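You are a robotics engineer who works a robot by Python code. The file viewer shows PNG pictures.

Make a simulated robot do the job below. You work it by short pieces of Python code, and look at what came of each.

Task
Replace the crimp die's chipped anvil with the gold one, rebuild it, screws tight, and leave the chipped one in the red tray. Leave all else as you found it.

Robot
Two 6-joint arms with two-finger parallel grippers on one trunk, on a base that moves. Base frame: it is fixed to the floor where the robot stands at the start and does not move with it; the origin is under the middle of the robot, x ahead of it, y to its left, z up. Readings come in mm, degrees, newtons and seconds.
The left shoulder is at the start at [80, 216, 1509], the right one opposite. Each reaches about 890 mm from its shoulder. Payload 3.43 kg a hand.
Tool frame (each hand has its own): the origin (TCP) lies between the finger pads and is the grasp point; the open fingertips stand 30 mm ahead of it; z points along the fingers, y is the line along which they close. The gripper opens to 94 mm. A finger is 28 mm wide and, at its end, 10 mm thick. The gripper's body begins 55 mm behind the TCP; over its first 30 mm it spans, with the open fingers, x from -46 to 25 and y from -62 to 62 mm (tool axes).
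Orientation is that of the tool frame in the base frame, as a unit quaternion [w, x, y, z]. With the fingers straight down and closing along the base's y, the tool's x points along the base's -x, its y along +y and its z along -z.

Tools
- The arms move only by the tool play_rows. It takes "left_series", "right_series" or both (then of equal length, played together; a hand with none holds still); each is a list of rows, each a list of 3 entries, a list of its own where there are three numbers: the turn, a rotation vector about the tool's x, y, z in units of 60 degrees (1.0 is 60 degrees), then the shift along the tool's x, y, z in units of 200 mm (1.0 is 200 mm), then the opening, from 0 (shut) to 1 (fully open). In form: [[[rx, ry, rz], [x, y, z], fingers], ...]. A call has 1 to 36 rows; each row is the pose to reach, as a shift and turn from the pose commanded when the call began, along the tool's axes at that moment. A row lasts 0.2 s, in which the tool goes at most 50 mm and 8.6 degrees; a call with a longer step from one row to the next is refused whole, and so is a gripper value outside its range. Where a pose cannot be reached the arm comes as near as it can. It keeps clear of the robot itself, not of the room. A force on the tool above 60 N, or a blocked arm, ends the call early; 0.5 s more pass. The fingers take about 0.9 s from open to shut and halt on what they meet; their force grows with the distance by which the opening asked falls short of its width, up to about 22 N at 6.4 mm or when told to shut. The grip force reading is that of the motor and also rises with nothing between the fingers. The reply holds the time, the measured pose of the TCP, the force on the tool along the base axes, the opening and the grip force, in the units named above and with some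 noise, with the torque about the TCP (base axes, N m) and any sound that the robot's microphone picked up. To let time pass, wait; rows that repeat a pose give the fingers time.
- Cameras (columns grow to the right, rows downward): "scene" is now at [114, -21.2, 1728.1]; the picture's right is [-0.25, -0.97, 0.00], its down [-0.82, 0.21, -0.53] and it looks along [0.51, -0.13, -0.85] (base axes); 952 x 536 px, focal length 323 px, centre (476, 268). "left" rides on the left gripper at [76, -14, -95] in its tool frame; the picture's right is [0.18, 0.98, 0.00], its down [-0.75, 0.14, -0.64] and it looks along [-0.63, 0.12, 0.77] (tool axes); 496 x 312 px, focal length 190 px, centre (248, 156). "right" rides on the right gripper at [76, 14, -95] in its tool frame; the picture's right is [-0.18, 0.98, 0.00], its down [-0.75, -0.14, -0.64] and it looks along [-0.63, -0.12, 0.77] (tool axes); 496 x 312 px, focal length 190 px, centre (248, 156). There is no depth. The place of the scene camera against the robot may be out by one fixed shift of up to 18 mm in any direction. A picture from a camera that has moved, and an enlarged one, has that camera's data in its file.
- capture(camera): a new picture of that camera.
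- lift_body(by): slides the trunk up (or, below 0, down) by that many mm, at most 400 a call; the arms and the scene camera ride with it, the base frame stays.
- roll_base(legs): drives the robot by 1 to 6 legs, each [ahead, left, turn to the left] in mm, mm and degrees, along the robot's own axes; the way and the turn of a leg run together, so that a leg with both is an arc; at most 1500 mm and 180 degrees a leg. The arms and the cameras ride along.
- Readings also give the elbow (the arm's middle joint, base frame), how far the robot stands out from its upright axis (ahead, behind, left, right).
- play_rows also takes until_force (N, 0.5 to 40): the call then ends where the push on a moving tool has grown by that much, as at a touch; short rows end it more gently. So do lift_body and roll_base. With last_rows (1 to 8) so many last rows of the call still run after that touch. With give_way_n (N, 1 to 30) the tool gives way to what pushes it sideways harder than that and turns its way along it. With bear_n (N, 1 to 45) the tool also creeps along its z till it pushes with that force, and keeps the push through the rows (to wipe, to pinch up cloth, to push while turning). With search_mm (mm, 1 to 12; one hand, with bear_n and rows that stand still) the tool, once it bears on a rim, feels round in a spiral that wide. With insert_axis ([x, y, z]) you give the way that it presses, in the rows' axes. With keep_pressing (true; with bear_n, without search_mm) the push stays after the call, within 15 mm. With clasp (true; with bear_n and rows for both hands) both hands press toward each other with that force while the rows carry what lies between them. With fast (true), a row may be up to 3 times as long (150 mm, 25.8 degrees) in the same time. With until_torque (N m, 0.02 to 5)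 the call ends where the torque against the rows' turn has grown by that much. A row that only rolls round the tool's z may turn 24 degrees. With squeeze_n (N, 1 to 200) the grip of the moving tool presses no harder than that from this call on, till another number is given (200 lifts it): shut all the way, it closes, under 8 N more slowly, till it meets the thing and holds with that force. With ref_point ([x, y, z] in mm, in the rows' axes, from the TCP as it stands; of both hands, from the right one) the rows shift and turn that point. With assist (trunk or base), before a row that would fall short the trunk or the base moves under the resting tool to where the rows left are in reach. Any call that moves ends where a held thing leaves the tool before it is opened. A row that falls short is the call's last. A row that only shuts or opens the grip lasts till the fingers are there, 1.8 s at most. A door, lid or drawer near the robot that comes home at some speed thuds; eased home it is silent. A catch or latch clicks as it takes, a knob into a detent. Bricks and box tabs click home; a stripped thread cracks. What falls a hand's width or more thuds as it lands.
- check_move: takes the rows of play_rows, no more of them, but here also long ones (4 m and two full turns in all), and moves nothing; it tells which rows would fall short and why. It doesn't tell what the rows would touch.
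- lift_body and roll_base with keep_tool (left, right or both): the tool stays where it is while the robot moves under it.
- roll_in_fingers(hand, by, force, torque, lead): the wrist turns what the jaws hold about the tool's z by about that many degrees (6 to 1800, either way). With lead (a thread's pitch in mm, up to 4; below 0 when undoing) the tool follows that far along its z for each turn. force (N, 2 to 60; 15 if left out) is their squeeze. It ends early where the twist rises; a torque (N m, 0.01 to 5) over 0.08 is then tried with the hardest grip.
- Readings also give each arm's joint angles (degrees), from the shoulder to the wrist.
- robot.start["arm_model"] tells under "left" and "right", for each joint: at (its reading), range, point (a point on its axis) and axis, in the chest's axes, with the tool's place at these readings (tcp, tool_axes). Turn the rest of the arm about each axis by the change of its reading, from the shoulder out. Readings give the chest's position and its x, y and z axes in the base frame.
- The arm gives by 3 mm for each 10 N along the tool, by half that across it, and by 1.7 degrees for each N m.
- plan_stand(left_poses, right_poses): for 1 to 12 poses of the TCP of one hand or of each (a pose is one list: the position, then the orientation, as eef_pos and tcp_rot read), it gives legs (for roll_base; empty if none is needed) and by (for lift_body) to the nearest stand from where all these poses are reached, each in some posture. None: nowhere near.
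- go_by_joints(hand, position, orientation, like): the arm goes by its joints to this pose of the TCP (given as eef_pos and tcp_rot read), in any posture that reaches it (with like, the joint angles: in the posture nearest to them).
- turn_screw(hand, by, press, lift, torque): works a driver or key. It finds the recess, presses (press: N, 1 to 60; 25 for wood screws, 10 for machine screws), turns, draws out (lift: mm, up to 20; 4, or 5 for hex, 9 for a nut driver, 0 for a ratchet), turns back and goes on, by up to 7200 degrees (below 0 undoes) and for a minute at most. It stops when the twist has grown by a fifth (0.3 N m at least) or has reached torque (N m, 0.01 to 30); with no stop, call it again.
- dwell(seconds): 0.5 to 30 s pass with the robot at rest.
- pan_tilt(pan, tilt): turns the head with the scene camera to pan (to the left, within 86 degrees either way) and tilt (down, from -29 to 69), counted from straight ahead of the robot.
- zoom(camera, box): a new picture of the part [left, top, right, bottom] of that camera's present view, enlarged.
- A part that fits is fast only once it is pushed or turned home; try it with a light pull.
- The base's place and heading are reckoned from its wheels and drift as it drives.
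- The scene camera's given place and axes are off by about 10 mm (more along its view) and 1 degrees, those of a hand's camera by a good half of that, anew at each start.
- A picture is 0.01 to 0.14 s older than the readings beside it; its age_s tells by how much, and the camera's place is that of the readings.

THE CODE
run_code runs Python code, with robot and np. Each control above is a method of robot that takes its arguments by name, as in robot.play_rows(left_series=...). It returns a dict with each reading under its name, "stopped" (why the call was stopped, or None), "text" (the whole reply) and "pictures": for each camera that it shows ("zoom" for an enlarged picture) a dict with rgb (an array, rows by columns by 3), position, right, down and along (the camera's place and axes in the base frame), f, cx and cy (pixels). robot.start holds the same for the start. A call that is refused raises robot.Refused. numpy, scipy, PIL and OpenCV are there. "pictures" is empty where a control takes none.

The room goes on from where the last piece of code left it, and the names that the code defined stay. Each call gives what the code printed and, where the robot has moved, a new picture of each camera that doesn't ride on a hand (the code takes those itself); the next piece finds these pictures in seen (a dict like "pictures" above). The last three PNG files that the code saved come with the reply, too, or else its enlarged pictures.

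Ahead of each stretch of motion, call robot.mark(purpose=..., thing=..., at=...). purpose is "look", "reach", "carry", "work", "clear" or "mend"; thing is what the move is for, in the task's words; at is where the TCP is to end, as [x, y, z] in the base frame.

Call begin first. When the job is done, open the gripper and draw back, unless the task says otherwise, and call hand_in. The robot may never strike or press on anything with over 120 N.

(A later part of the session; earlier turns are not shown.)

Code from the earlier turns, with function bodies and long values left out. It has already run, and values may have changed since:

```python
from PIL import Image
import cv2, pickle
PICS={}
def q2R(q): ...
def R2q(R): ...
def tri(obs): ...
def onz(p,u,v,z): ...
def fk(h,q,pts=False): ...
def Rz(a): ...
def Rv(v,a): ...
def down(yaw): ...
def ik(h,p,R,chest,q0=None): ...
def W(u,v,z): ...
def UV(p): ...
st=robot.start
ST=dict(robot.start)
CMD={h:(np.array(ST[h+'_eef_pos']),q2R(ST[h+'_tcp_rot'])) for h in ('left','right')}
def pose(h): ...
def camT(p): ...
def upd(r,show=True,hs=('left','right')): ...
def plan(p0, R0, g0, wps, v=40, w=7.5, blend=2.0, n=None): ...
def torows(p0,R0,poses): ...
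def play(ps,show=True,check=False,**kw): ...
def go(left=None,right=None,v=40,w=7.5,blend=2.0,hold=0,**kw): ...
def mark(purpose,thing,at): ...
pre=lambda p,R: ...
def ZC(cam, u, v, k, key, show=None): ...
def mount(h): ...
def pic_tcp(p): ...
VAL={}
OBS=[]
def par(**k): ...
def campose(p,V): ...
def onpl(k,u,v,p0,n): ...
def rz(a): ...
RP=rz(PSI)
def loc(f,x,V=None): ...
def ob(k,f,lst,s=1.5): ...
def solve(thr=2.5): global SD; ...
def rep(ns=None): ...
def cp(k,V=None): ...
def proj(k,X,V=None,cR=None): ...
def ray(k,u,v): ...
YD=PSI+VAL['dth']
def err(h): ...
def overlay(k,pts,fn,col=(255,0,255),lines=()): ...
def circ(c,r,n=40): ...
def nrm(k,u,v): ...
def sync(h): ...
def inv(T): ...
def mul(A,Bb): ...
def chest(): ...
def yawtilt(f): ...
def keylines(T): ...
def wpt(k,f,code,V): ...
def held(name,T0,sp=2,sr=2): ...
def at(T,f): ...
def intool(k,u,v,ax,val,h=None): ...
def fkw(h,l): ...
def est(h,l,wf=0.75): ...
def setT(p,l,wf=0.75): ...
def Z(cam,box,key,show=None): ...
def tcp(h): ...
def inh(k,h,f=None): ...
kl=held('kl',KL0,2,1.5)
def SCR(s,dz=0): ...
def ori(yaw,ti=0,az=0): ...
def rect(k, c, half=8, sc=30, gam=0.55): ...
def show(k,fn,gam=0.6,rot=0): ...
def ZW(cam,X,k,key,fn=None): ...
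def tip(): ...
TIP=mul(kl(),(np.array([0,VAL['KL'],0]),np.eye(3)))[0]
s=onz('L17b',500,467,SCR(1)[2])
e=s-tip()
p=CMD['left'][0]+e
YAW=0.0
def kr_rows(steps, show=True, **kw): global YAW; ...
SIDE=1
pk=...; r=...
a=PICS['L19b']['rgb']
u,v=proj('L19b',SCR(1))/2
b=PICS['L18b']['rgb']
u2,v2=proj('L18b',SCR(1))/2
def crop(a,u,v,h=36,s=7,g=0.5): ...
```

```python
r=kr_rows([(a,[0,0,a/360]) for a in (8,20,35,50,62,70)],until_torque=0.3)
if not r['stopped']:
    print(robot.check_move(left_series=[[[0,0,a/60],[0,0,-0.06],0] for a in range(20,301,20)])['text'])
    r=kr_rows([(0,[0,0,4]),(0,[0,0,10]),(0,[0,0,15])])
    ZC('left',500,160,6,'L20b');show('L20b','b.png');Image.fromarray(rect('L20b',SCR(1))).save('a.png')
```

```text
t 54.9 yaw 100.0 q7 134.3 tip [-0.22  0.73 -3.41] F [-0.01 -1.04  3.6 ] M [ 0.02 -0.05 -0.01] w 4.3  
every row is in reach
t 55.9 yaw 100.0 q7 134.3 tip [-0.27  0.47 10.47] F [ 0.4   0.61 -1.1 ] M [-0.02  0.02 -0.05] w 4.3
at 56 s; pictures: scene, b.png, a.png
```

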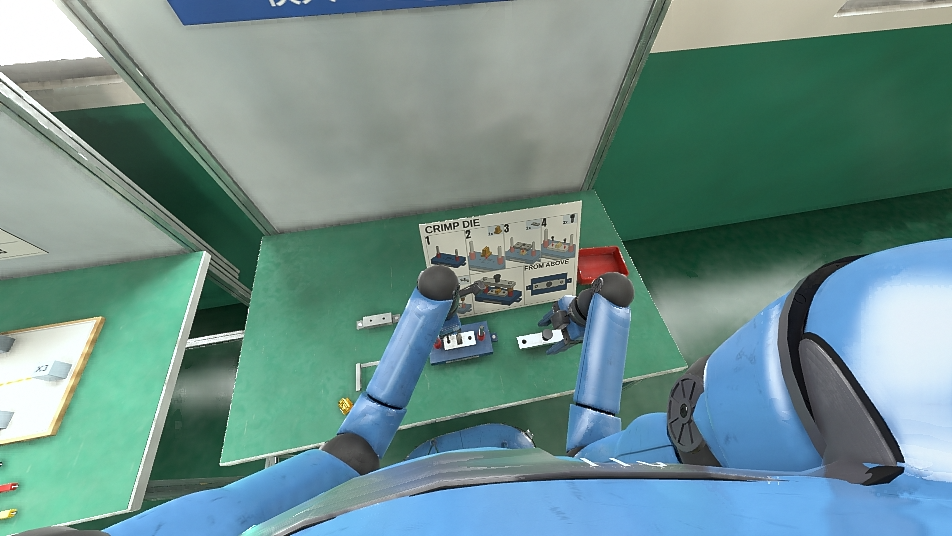

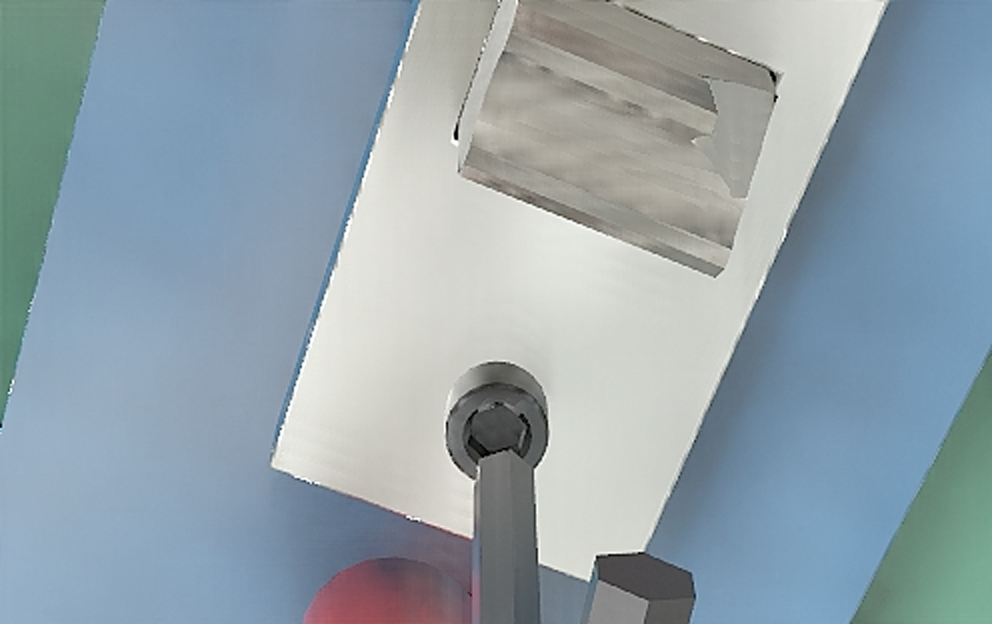

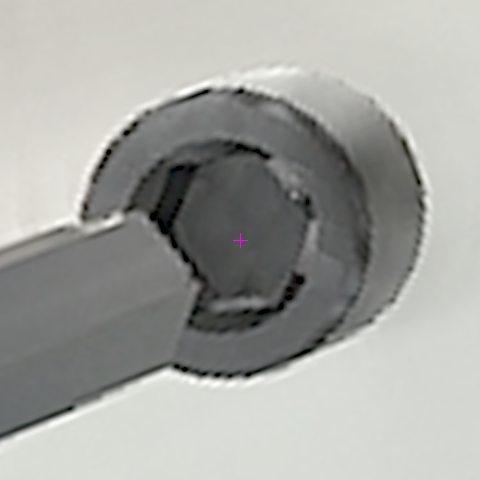

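```python
def ramp(A,n):
    w=np.ones(n);w[0]=w[-1]=0.5;return np.cumsum(w)/w.sum()*A
print('offset at 100',UV(onz('L20b',497,432,SCR(1,0.3)[2])-tip()))
A=ramp(-302,14)
r=kr_rows([(a,[0,0,-7*a/-302]) for a in A])
ZC('left',500,160,6,'L21b');show('L21b','b.png');Image.fromarray(rect('L21b',np.r_[tip()[:2],SCR(1,0.3)[2]])).save('a.png');ZW('right',SCR(1),6,'R21a');show('R21a','c.png',0.8,2)
```

```text
offset at 100 [  0.61  -0.33 -10.17]
t 59.2 yaw -202.0 q7 -167.5 tip [-0.11  0.18  3.28] F [0.56 0.45 0.3 ] M [ 0.02 -0.02  0.01] w 4.3
at 59 s; pictures: scene, b.png, a.png, c.png
```

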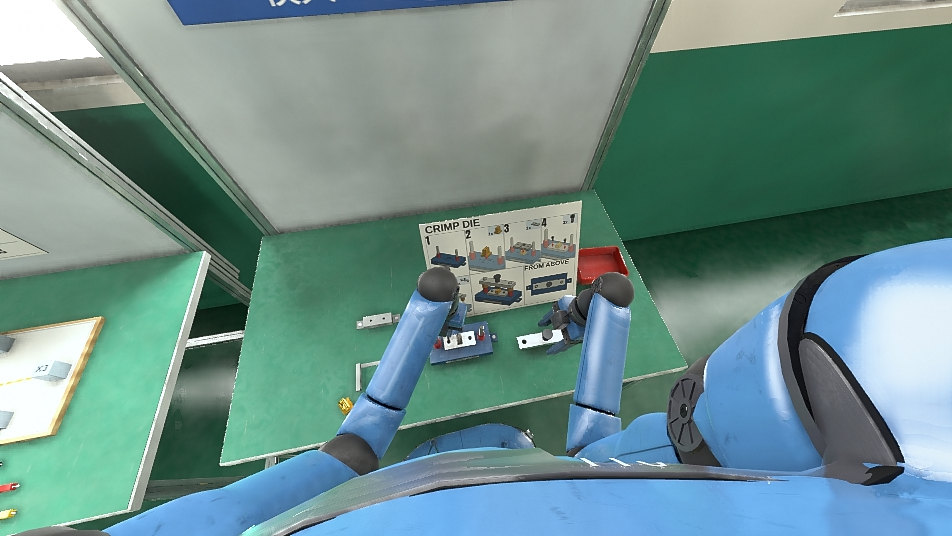

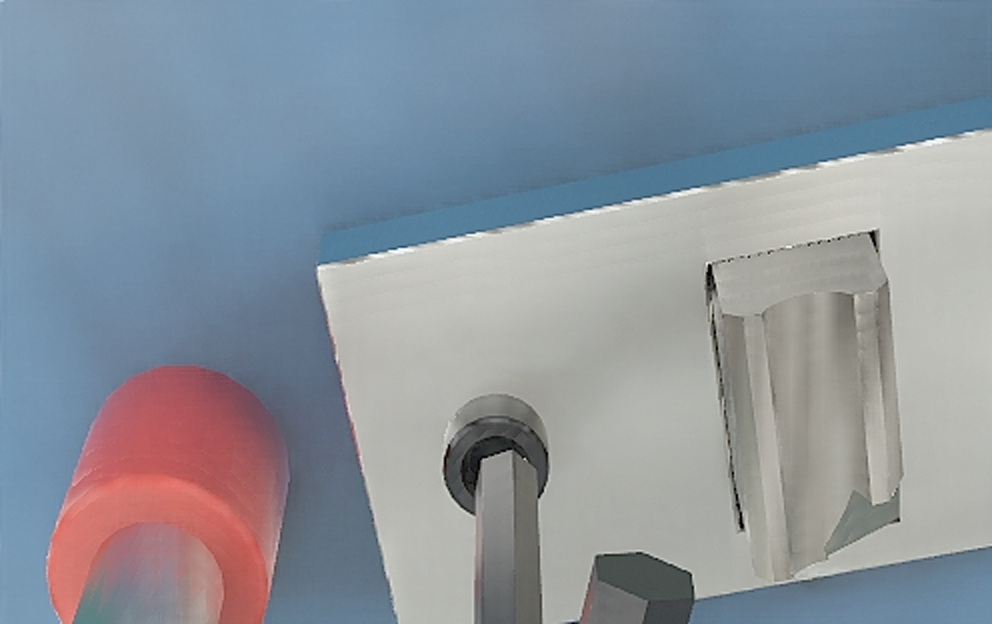

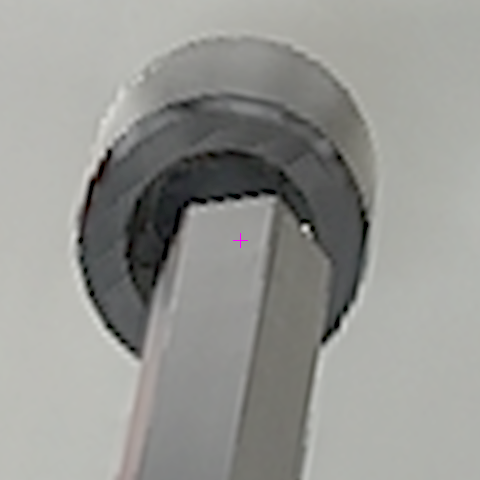

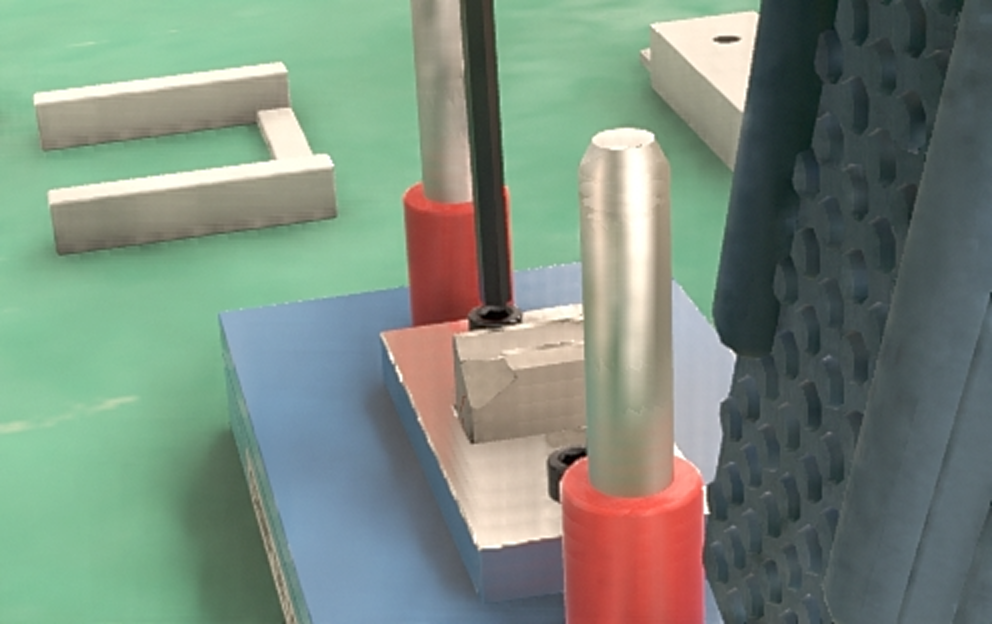

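```python
TURN={1:100.,-1:0.}
def fz(r): return r['left_contact_force'][2]
def stroke(A,**kw):
    r=kr_rows([(a,[0,0,a/360]) for a in ramp(A,max(3,int(np.ceil(abs(A)/23.6))+1))],**kw);return r
def recock(A,lift=6.5,dxy=(0,0,0),dz=0):
    d=np.array(dxy,float);n=max(3,int(np.ceil(abs(A)/23.6))+1)
    st=[(0,[0,0,lift*0.6]),(0,[0,0,lift])]+[(a,d*a/A+[0,0,lift]) for a in ramp(A,n)]+[(A,d+[0,0,lift*0.5]),(A,d+[0,0,dz])]
    return kr_rows(st)
d=W(-0.1,0.4,0)
r=kr_rows([(0,d+[0,0,-2]),(0,d+[0,0,-5]),(0,d+[0,0,-7.8])])
for i in range(3):
    if fz(r)>7.5: print('not seated');break
    r=stroke(302,until_torque=0.3);TURN[1]+=300
    if r['stopped'] or fz(r)>9: break
    ZW('right',SCR(1),6,'R22a')
    r=recock(-302)
print(TURN)
ZC('left',500,160,6,'L22b');show('L22b','b.png');ZW('right',SCR(1),6,'R22a');show('R22a','c.png',0.8,2)
```

```text
t 60.1 yaw -202.0 q7 -167.6 tip [-0.06  1.19 -3.13] F [ 0.13 -0.25  3.7 ] M [ 0.02 -0.02  0.02] w 4.3  
t 63.4 yaw 100.0 q7 134.8 tip [ 0.12  0.01 -1.86] F [1.6  0.76 3.9 ] M [ 0.04 -0.1  -0.01] w 4.3  
t 67.1 yaw -202.0 q7 -167.5 tip [ 0.3   0.34 -1.89] F [0.35 1.46 4.8 ] M [0.09 0.05 0.02] w 4.3  
t 70.4 yaw 100.0 q7 134.5 tip [ 0.06 -0.12 -0.98] F [0.84 0.68 6.  ] M [ 0.04 -0.07 -0.05] w 4.3  
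t 74.1 yaw -202.0 q7 -167.6 tip [ 0.15  0.21 -1.13] F [-0.75  0.96  3.3 ] M [ 0.03  0.1  -0.01] w 4.3  
t 77.3 yaw 100.0 q7 134.3 tip [-0.02  0.68 -0.74] F [0.74 1.03 3.1 ] M [-0.   -0.08 -0.01] w 4.3  
t 81.2 yaw -202.0 q7 -167.7 tip [-0.02  0.64 -0.74] F [-0.92  0.08  6.3 ] M [ 0.03  0.04 -0.01] w 4.3  
{1: 1000.0, -1: 0.0}
at 81 s; pictures: scene, b.png, c.png
```

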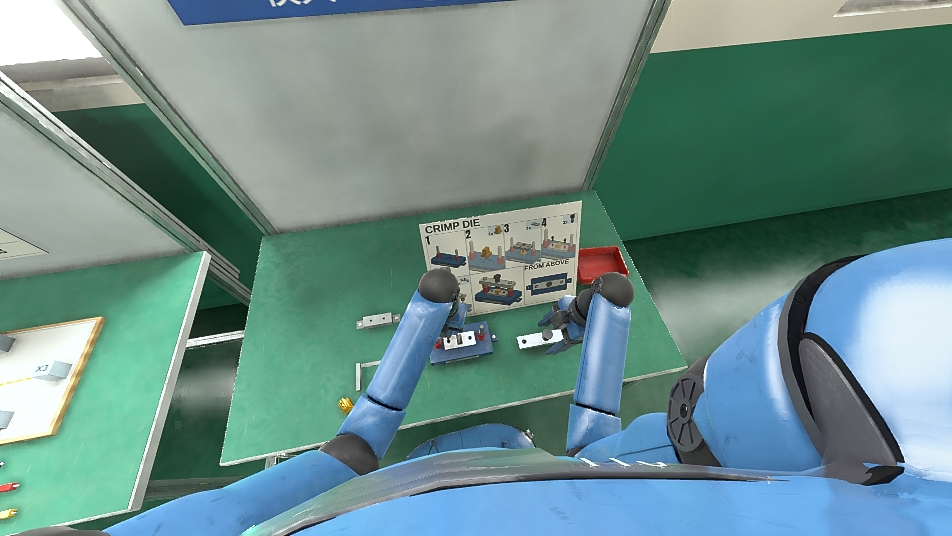

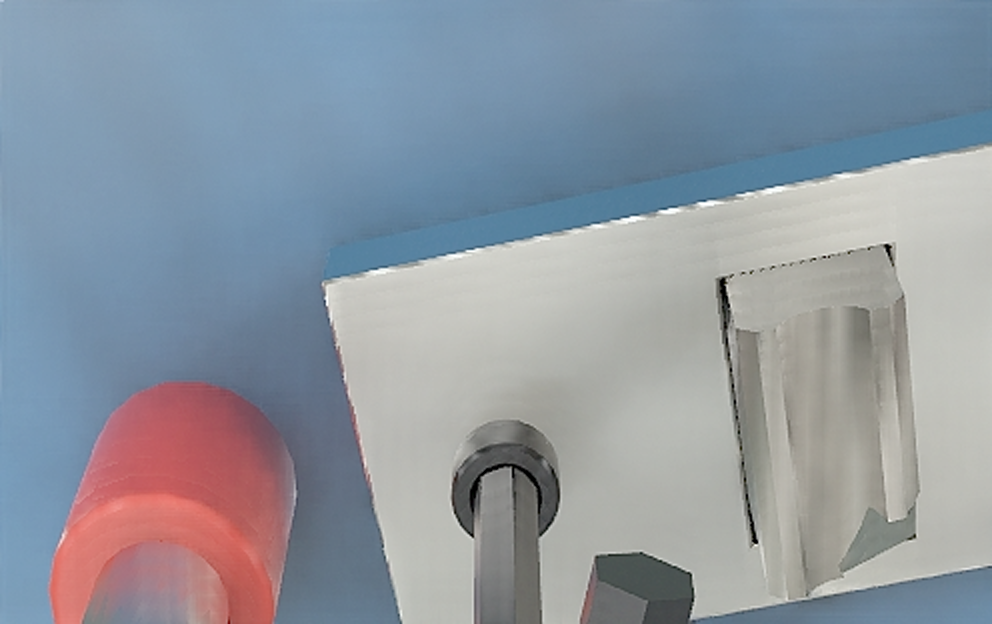

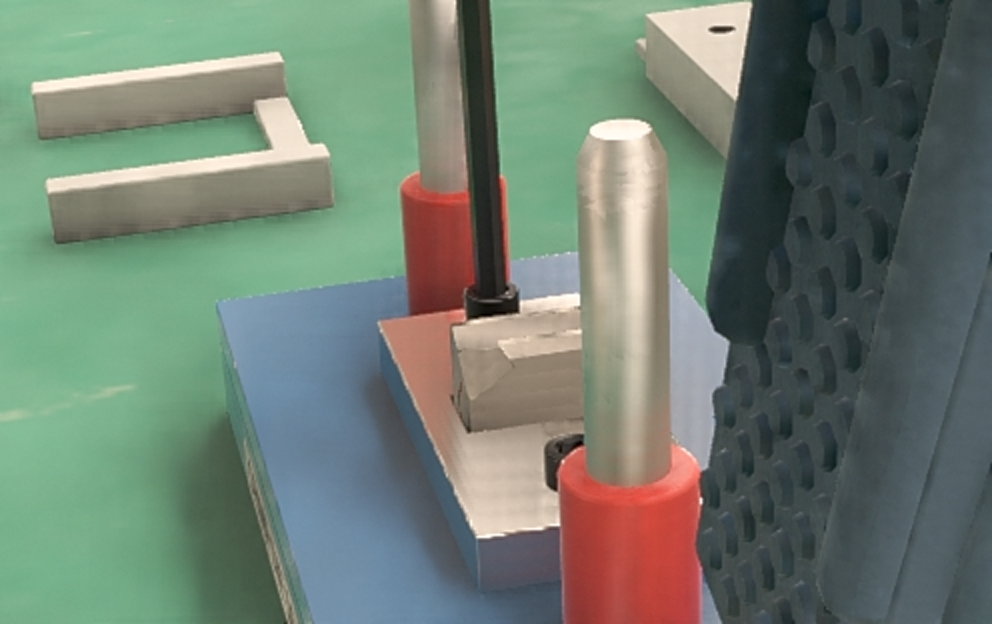

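```python
def side(k,c,hw=10,z0=-8,z1=22,sc=16):
    cam=cp(k)[0];d=np.array(c)-cam;d[2]=0;d/=np.linalg.norm(d);e=np.array([d[1],-d[0],0])
    zs=z1-(np.arange(int((z1-z0)*sc))+.5)/sc;xs=-hw+(np.arange(int(2*hw*sc))+.5)/sc
    X=np.array(c)+zs[:,None,None]*np.array([0,0,1.])+xs[None,:,None]*e
    uv=proj(k,X)/(1 if PICS[k]['cam']=='scene' else 2)-.5
    im=cv2.remap(PICS[k]['rgb'],uv[...,0].astype('f4'),uv[...,1].astype('f4'),cv2.INTER_CUBIC);im=(255*(im/255.)**0.65).astype('u1')
    for z in range(0,int(z1),2): cv2.line(im,(0,int((z1-z)*sc)),(30 if z%10==0 else 14,int((z1-z)*sc)),(255,255,0),1)
    return im
ims=[side('R21a',SCR(1)),side('R22a',SCR(1))]
for i in range(4):
    r=stroke(302,until_torque=0.3);TURN[1]+=300
    ZW('right',SCR(1),6,'R23a');ims.append(side('R23a',SCR(1)))
    if r['stopped'] or fz(r)>9 or fz(r)<1.6 or i==3: break
    r=recock(-302)
    if fz(r)>8.5: print('not seated');break
print(TURN)
Image.fromarray(np.hstack(ims)).save('a.png')
ZC('left',500,160,6,'L23b');show('L23b','b.png')
```

```text
t 84.4 yaw 100.0 q7 134.2 tip [-0.02  0.32  0.27] F [-0.76  0.24  2.1 ] M [ 0.03 -0.01 -0.04] w 4.3  
t 88.1 yaw -202.0 q7 -167.4 tip [-0.17  0.27  0.41] F [0.66 0.43 5.2 ] M [ 0.07 -0.09  0.01] w 4.3  
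t 91.3 yaw 100.0 q7 134.5 tip [-0.25  0.74  0.6 ] F [-0.41  0.02  3.5 ] M [ 0.01  0.01 -0.01] w 4.3  
t 95.2 yaw -202.0 q7 -167.6 tip [-0.38  1.12  0.63] F [-1.31  0.51  3.  ] M [ 0.02  0.04 -0.02] w 4.3  
t 98.6 yaw 100.0 q7 134.3 tip [-0.07  1.14  0.71] F [1.5  0.79 0.7 ] M [-0.07 -0.07 -0.01] w 4.3  
{1: 1900.0, -1: 0.0}
at 99 s; pictures: scene, a.png, b.png
```

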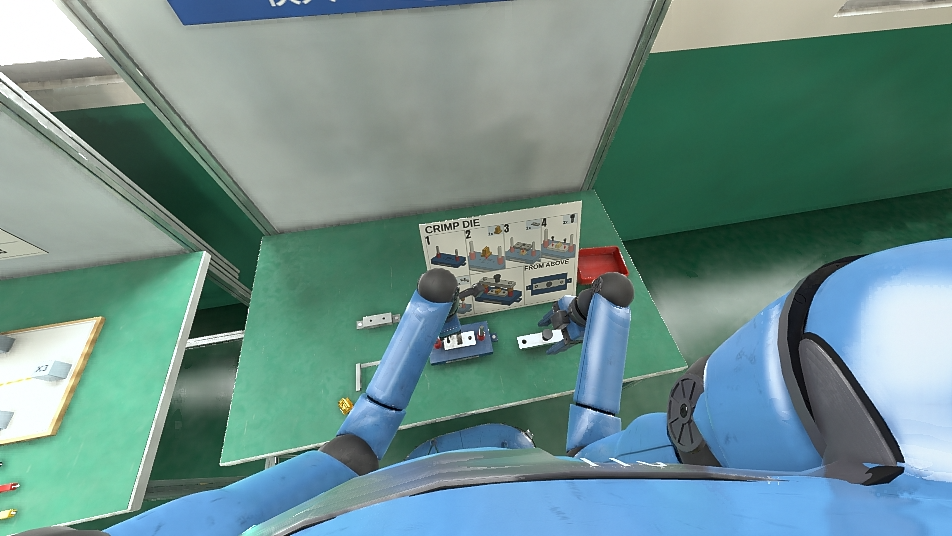

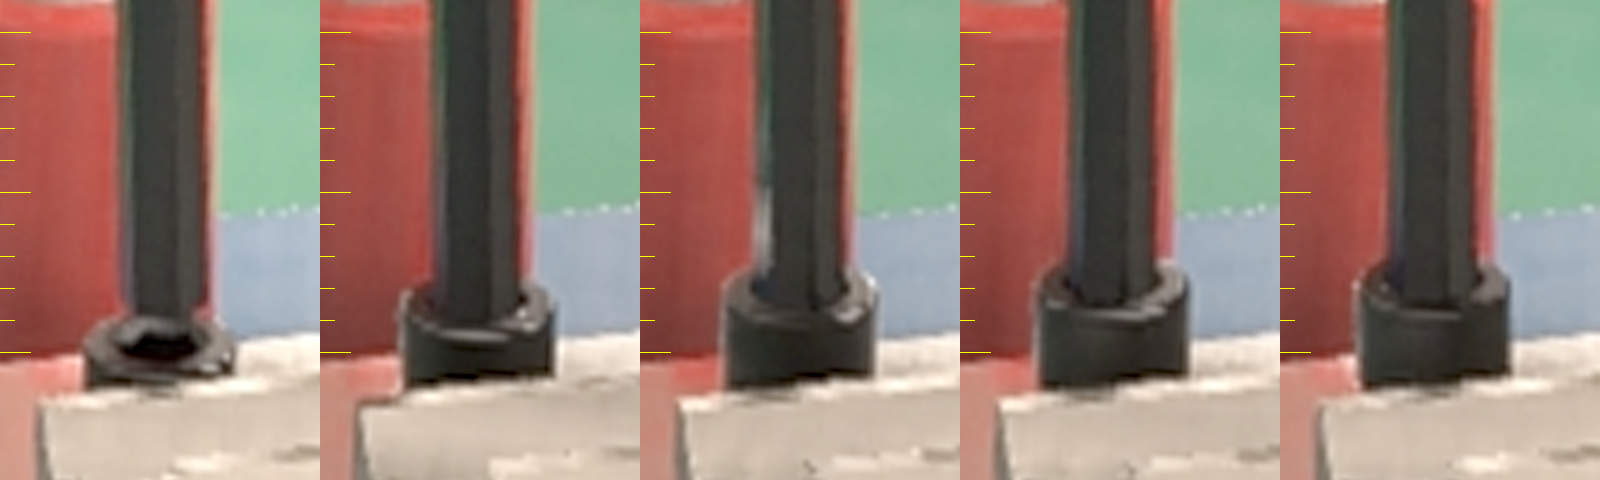

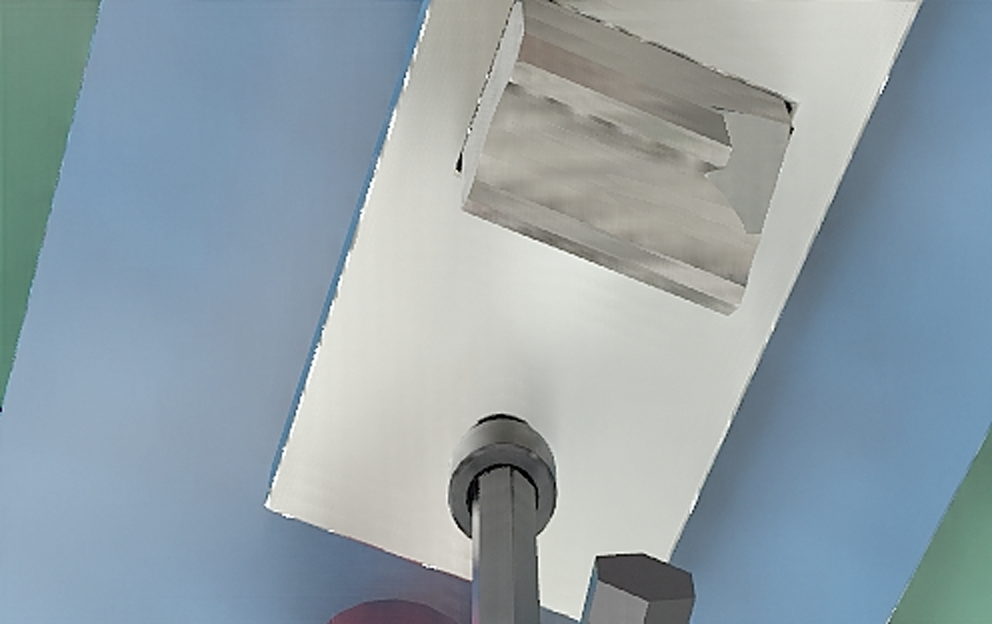

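```python
def ctip(): return CMD['left'][0]+CMD['left'][1]@TIP
OFF={1:UV(ctip()-SCR(1))};print(OFF)
mark('reach','right screw',SCR(-1,4)-CMD['left'][1]@TIP)
r=kr_rows([(0,[0,0,2]),(0,[0,0,5]),(0,[0,0,9])])
ZW('right',SCR(1),6,'R24a');a=side('R24a',SCR(1));Image.fromarray(a).save('c.png')
g=a[int((22-8.3)*16):int((22-7.3)*16),95:112].mean((0,1));print(g)
if g[0]>120:
    D=SCR(-1)-SCR(1);A=ramp(-280,13);st=[]
    for i,a in enumerate(A):
        f=np.clip((i-1)/8,0,1);f=f*f*(3-2*f);z=min(9,4*(i+1)) if i<10 else 9-(i-9)*4.6
        st.append((a,D*f+[0,0,z]))
    SIDE=-1;r=kr_rows(st)
    ZC('left',500,160,6,'L25b');show('L25b','b.png');Image.fromarray(rect('L25b',np.r_[tip()[:2],SCR(1,0)[2]])).save('a.png')
```

```text
{1: array([-0.36,  0.29,  0.26])}
t 99.6 yaw 100.0 q7 134.4 tip [-1.17  1.18  8.84] F [-0.4  -0.29  0.1 ] M [ 0.01  0.03 -0.02] w 4.3  
[169.02  81.71  73.7 ]
Traceback (most recent call last):
  File "code53", line 13, in <module>
    SIDE=-1;r=kr_rows(st)
              ~~~~~~~^^^^
  File "code47", line 8, in kr_rows
    r=robot.play_rows(left_series=rows,ref_point=TIP.tolist(),**kw);upd(r,False)
Refused: row 1 steps farther than a row can; nothing moved
at 100 s; pictures: scene, c.png
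```

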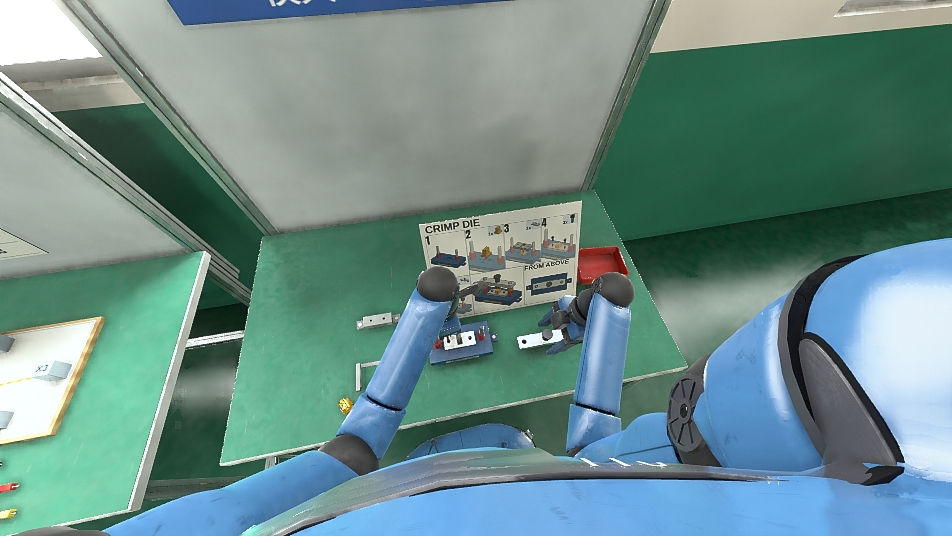

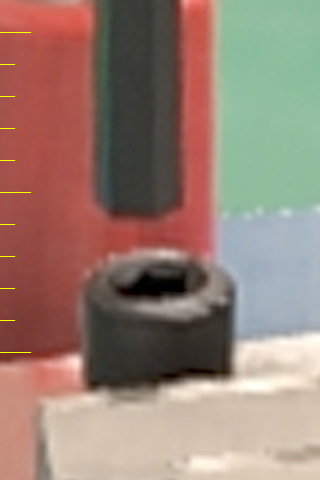

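```python
r=kr_rows(st+[st[-1]],fast=True)
ZC('left',500,160,6,'L25b');show('L25b','b.png');Image.fromarray(rect('L25b',np.r_[tip()[:2],SCR(1,0)[2]])).save('a.png')
print(robot.check_move(left_series=[[[0,0,-a/60],[0,0,0.04],0] for a in range(31,311,31)])['text'])
```

```text
t 102.5 yaw -180.0 q7 -139.3 tip [-0.26  0.63  4.1 ] F [-0.03 -0.1  -0.4 ] M [0.01 0.03 0.  ] w 4.3  
every row is in reach
at 102 s; pictures: scene, b.png, a.png
```

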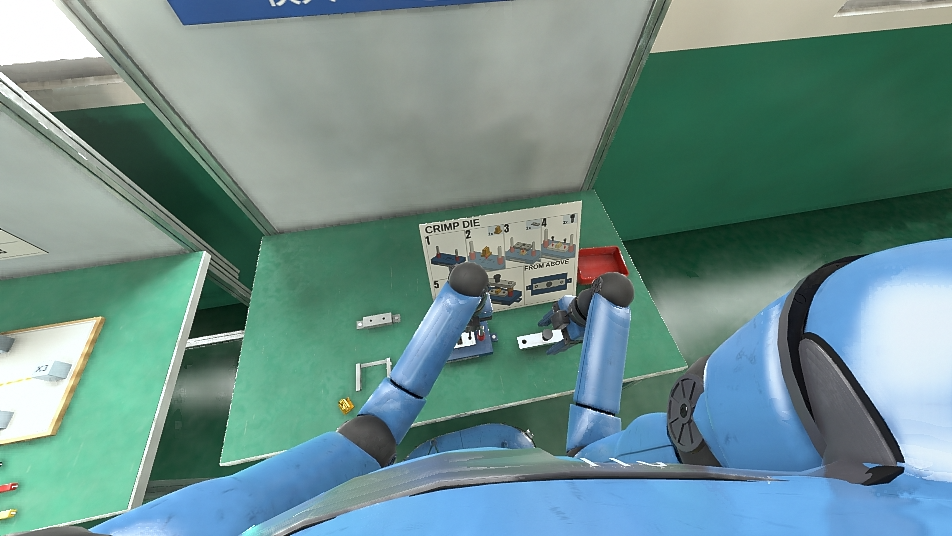

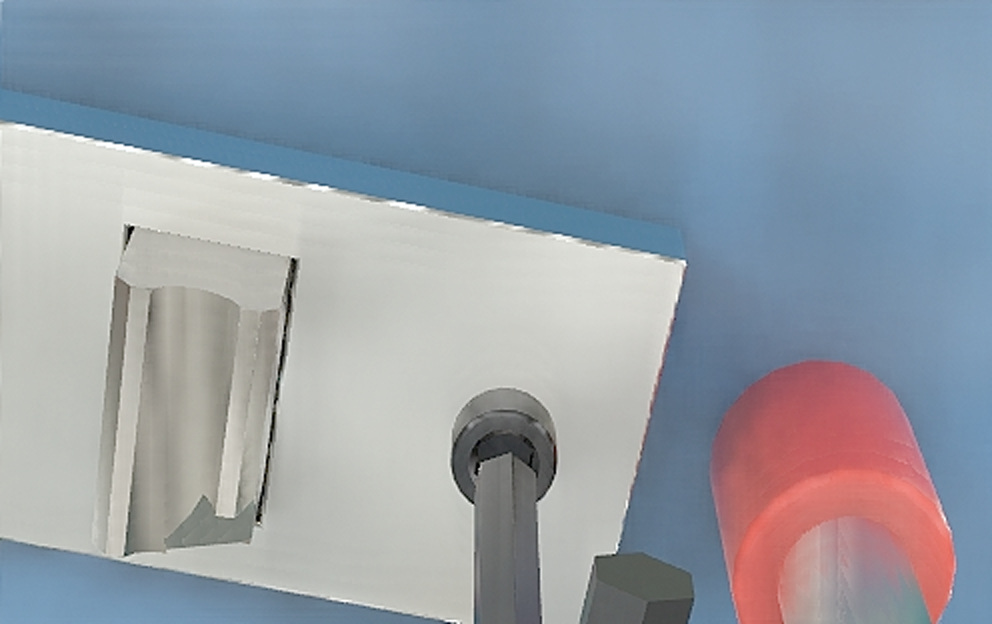

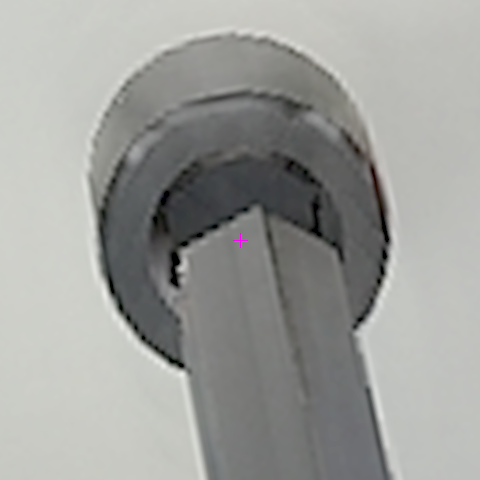

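```python
d=W(0,-0.15,0)
mark('work','right screw',SCR(-1,-3)-CMD['left'][1]@TIP)
r=kr_rows([(0,d+[0,0,-2.5]),(0,d+[0,0,-5.7]),(0,d+[0,0,-8.8])])
ok=fz(r)<7.5
if ok:
    r=kr_rows([(a,[0,0,a/360]) for a in [3,7]+list(7+ramp(298,14))],until_torque=0.15);ok=not r['stopped']
if ok:
    TURN[-1]+=303
    for i in range(4):
        r=recock(-302)
        if fz(r)>8.5: print('not seated');break
        r=stroke(302,until_torque=0.3);TURN[-1]+=300
        if r['stopped'] or fz(r)>9: break
print(TURN)
ZW('right',SCR(-1),6,'R26a');Image.fromarray(np.hstack([side('R24a',SCR(-1)),side('R26a',SCR(-1))])).save('a.png')
ZC('left',500,160,6,'L26b');show('L26b','b.png')
```

```text
t 103.2 yaw -180.0 q7 -139.4 tip [ 0.25  0.3  -3.12] F [ 0.35 -0.21  3.1 ] M [0.05 0.02 0.01] w 4.3  
t 106.8 yaw 125.0 q7 165.6 tip [ 0.25  0.75 -2.42] F [ 1.11 -0.13  2.6 ] M [ 0.02 -0.09  0.  ] w 4.3  
t 110.5 yaw -177.0 q7 -136.4 tip [ 0.04  0.93 -2.32] F [-0.44 -0.07  3.5 ] M [0.07 0.09 0.01] w 4.3  
t 113.7 yaw 125.0 q7 165.4 tip [ 0.31  0.86 -1.88] F [0.61 0.96 2.4 ] M [ 0.08 -0.01 -0.03] w 4.3  
t 117.6 yaw -177.0 q7 -136.0 tip [-0.27  0.88 -2.01] F [0.55 0.77 4.9 ] M [ 0.1  -0.08 -0.04] w 4.3  
t 120.8 yaw 125.0 q7 165.6 tip [ 0.44  0.9  -0.65] F [0.6  1.59 3.9 ] M [ 0.02 -0.09 -0.04] w 4.3  
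t 124.6 yaw -177.0 q7 -136.2 tip [ 0.11  0.71 -0.8 ] F [0.25 0.13 3.1 ] M [ 0.13  0.02 -0.01] w 4.3  
t 127.7 yaw 125.0 q7 165.4 tip [ 0.63  0.96 -0.08] F [-0.2   0.38  3.1 ] M [ 0.06  0.   -0.04] w 4.3  
t 131.5 yaw -177.0 q7 -136.6 tip [-0.3   0.76  0.21] F [-0.65  0.62  2.6 ] M [ 0.05  0.02 -0.01] w 4.3  
t 134.7 yaw 125.0 q7 165.8 tip [0.05 0.95 0.79] F [1.12 0.91 2.5 ] M [ 0.07 -0.02  0.01] w 4.3  
{1: 1900.0, -1: 1503.0}
at 135 s; pictures: scene, a.png, b.png
```

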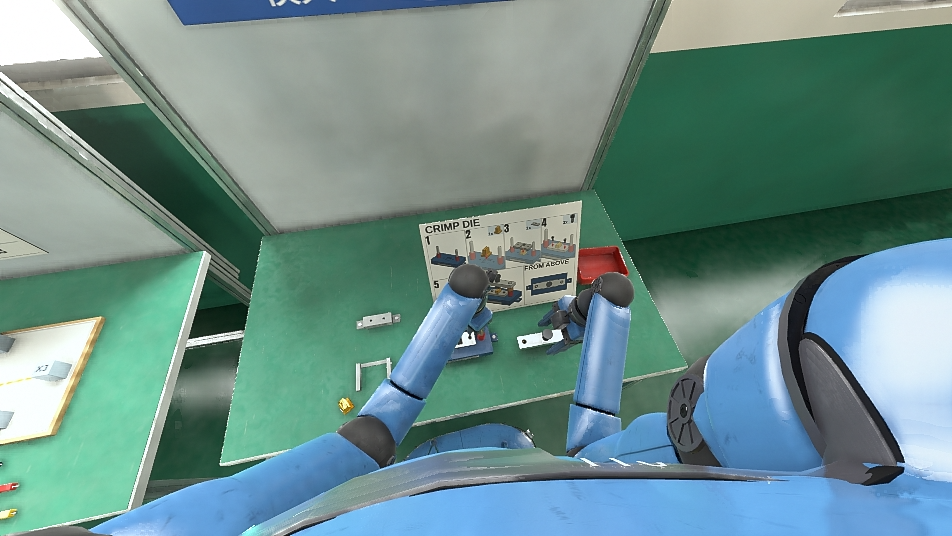

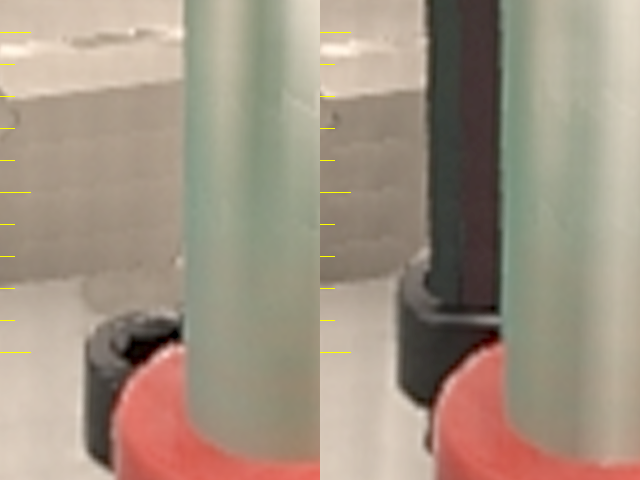

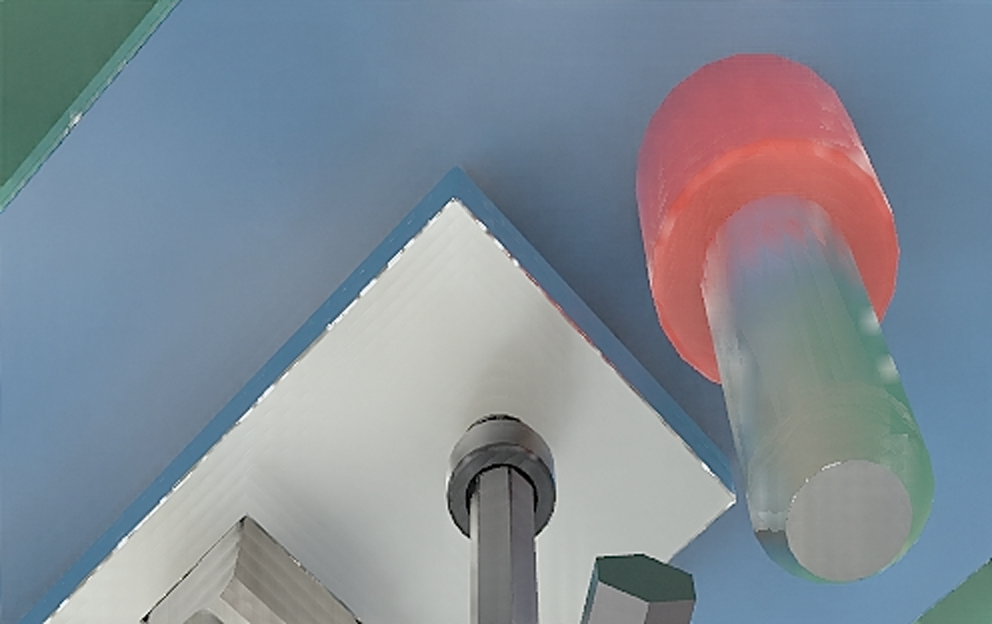

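```python
r=recock(-122,dz=-0.3)
if fz(r)<8:
    r=kr_rows([(a,[0,0,0]) for a in ramp(122,7)],until_torque=0.3)
    OFF[-1]=UV(ctip()-SCR(-1));print(OFF)
    mark('clear','right screw',CMD['left'][0]+[0,0,18])
    r=kr_rows([(0,[0,0,2.5]),(0,[0,0,6]),(0,[0,0,10])])
ZW('right',SCR(-1),6,'R27a');Image.fromarray(np.hstack([side('R26a',SCR(-1)),side('R27a',SCR(-1))])).save('a.png')
ZC('left',500,160,6,'L27b');show('L27b','b.png')
```

```text
t 137.1 yaw 3.0 q7 43.4 tip [-0.28  0.32  0.14] F [-0.04  0.22  3.7 ] M [-0.    0.03  0.02] w 4.3  
t 138.9 yaw 125.0 q7 165.3 tip [0.15 0.86 0.5 ] F [-0.51  0.37  2.8 ] M [ 0.04 -0.02  0.01] w 4.3  
{1: array([-0.36,  0.29,  0.26]), -1: array([-0.36,  0.14, -0.44])}
t 139.7 yaw 125.0 q7 165.5 tip [-1.43  1.06  8.59] F [ 0.85  0.37 -0.6 ] M [-0.01  0.01  0.03] w 4.3
at 140 s; pictures: scene, a.png, b.png
```

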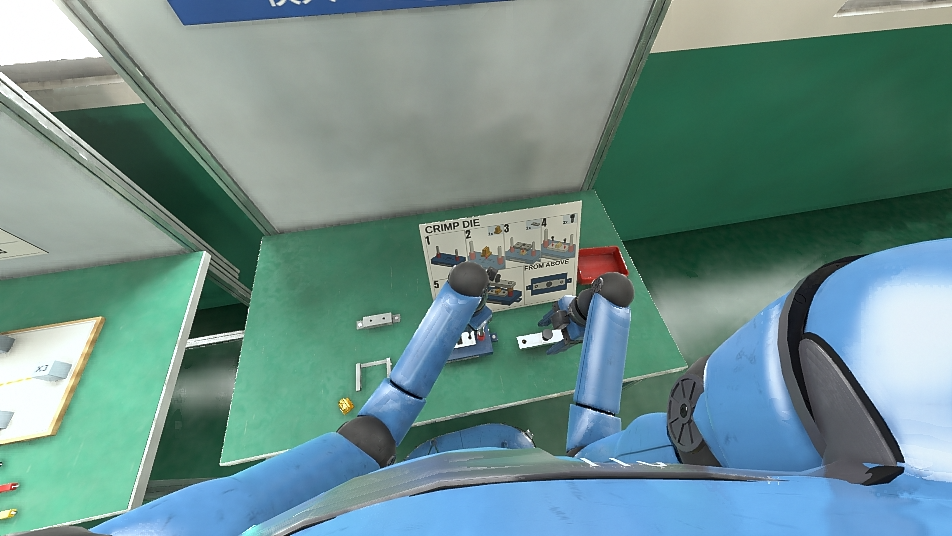

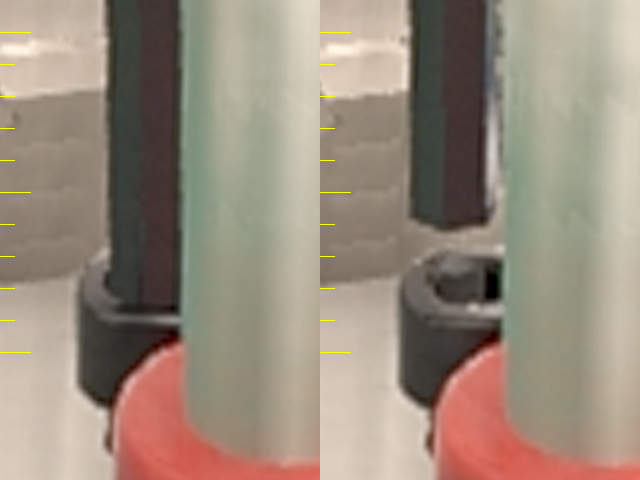

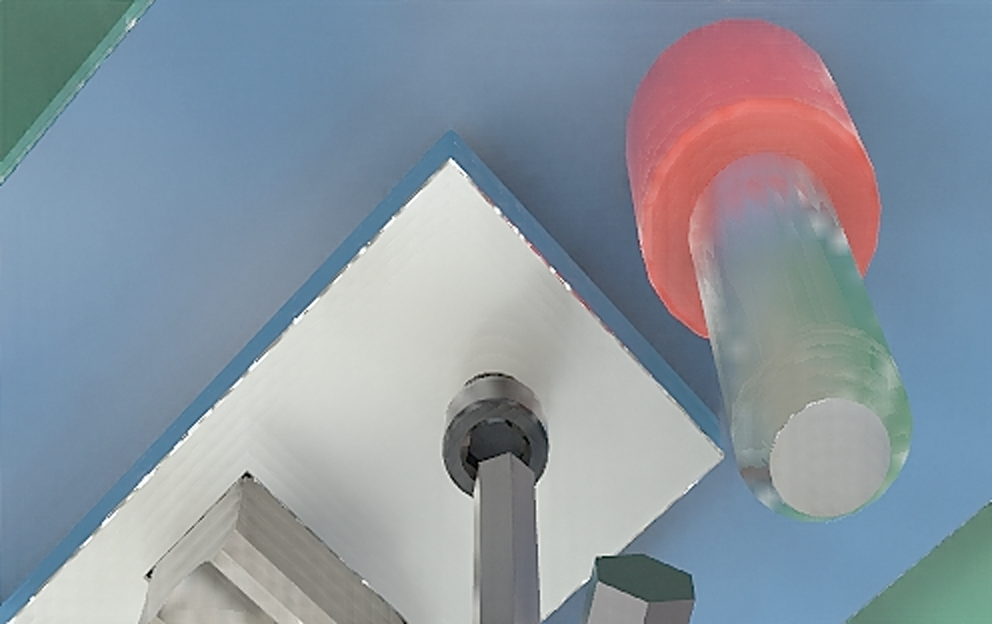

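```python
sync('right')
LBACK=CMD['left']
pl,RL=CMD['left']
wl=[(pl+W(-8,0,14),None,None,12),(W(588,-255,1018),None,None,28),(W(560,0,1015),None,None),(W(540,280,1015),None,None)]
RG=down(YD+90);pg=loc('d',[0,0,VAL['BH']+2.2+30])
wr=[(W(570,-455,995),ori(90,14,0),None,3.5),(W(615,-300,1000),RG,None,30),(pg+[0,0,78],None,0.58,25),(pg+[0,0,18],None,None,25),(pg,None,None,10)]
mark('reach','retainer plate',pg)
r=go(right=wr,left=wl,v=44,w=8.2,check=True,hold=1)
if r:
    err('right')
    ZC('right',505,270,2.4,'R28a','a.png')
    print(mul(inv(tcp('right')),(loc('d',[0,0,VAL['BH']]),np.eye(3)))[0])
```

```text
20 rows: every row is in reach
t 144.1 stopped: None {"left joints allow a turn about the tool's z of": [240.0, -90.0], "right joints allow a turn about the tool's z of": [230.0, -110.0]}
  left uv [ 538.42  279.48 1016.4 ] F [ 0.74 -0.65 -0.7 ] M [-0.03  0.01  0.  ] w 4.3 gf 22.0 q [46.4, 1.8, 0.0, 108.5, -0.1, -110.0, 75.5]
  right uv [ 632.5  -252.22  907.9 ] F [-0.15 -0.16 -0.7 ] M [ 0.03  0.02 -0.04] w 54.3 gf 0.1 q [-26.0, 0.5, 0.0, 89.9, 0.2, -90.6, -60.7]
  right tcp [ 631.67 -251.54  906.74] err [ 0.17 -1.22 -0.66] rot err [ 0.11  0.23 -0.33] trunk [-840.0, 0.0]
[-1.16  0.07 31.54]
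at 144 s; pictures: scene, a.png
```

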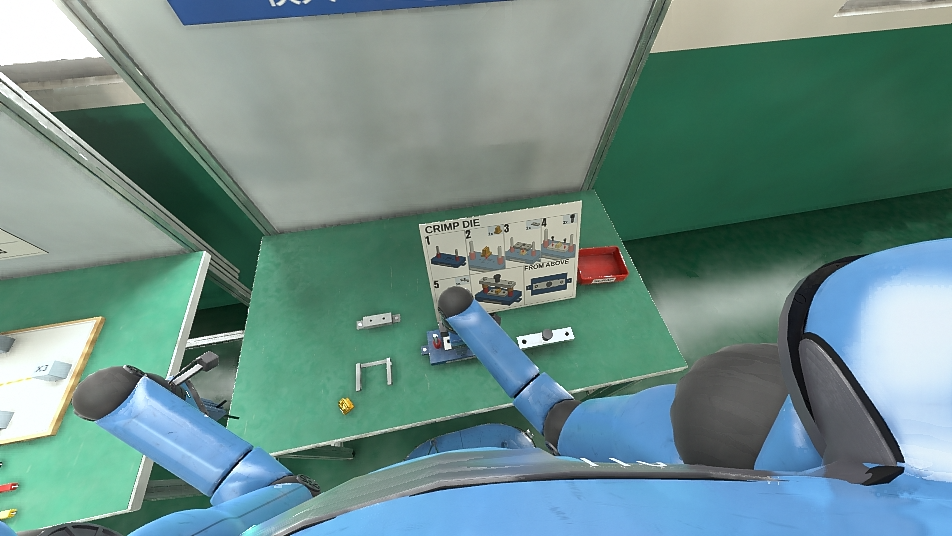

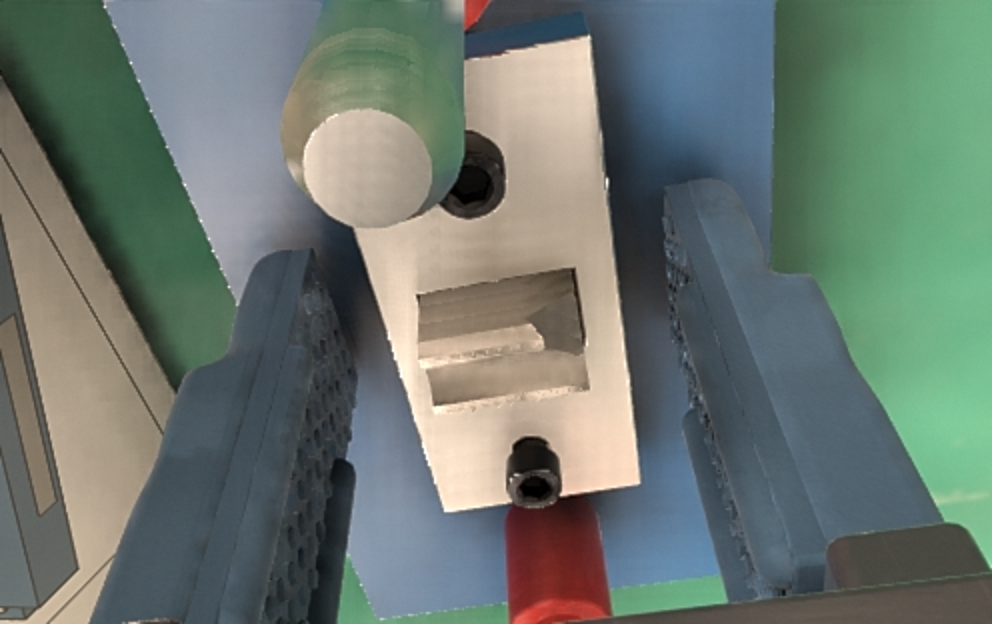

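```python
ob('R28a','d',[('-RA,-RB,RZ',589,35),('-RA,RB,RZ',640,485),('RA,RB,RZ',444,513),('0,-PB,PZ',367,168,8),('BA,BB,BH',374,619)],3)
solve(3.5);rep('du dv dth RZ BH TZ0')
sync('right')
p=CMD['right'][0]+W(0,0.9,0)
r=go(right=[(p,RG,0)],blend=0,hold=2)
RET0=err('right');RETCMD=CMD['right']
ZC('right',505,270,2.4,'R29a','a.png')
mark('work','retainer plate',p+[0,0,38])
r=go(right=[(p+[0,0,38],None,None)],v=5,blend=1,until_force=9)
err('right')
ZC('right',505,270,2.4,'R30a','b.png');ZC('scene',456,340,9,'S30die','c.png')
```

```text
rms 0.9582469357908217
  off R3a 0,-PB,PZ [ 1.46 -6.81]
  off R9a -bA,bB,bH [5.25 0.25]
du=631.51±0.10, dv=-250.34±0.10, dth=-0.63±0.04, RZ=34.22±0.24, BH=24.60±0.26, TZ0=850.56±0.27
t 145.1 stopped: None {'left_mean force': [0.12, 0.26, -0.12], 'right_mean force': [0.54, 0.04, 1.36], "right joints allow a turn about the tool's z of": [230.0, -110.0]}
  right uv [ 632.1  -249.79  908.5 ] F [-0.33 -1.05  1.3 ] M [ 0.08  0.06 -0.01] w 37.9 gf 22.0 q [-26.4, 0.6, 0.0, 89.9, -0.3, -90.6, -60.7]
  right tcp [ 632.05 -249.97  907.37] err [0.38 0.68 0.62] rot err [-0.31 -0.1   0.07] trunk [-840.0, 0.0]
t 147.2 stopped: None {"right joints allow a turn about the tool's z of": [230.0, -110.0]}
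  right uv [ 632.44 -249.05  945.5 ] F [-0.66 -0.43 -1.4 ] M [-0.03  0.02  0.02] w 37.9 gf 22.1 q [-26.5, 0.3, 0.0, 97.1, -0.3, -97.5, -60.7]
  right tcp [ 631.91 -249.41  945.26] err [0.24 1.23 0.52] rot err [-0.32 -0.07  0.12] trunk [-840.0, 0.0]
at 147 s; pictures: scene, a.png, b.png, c.png
```

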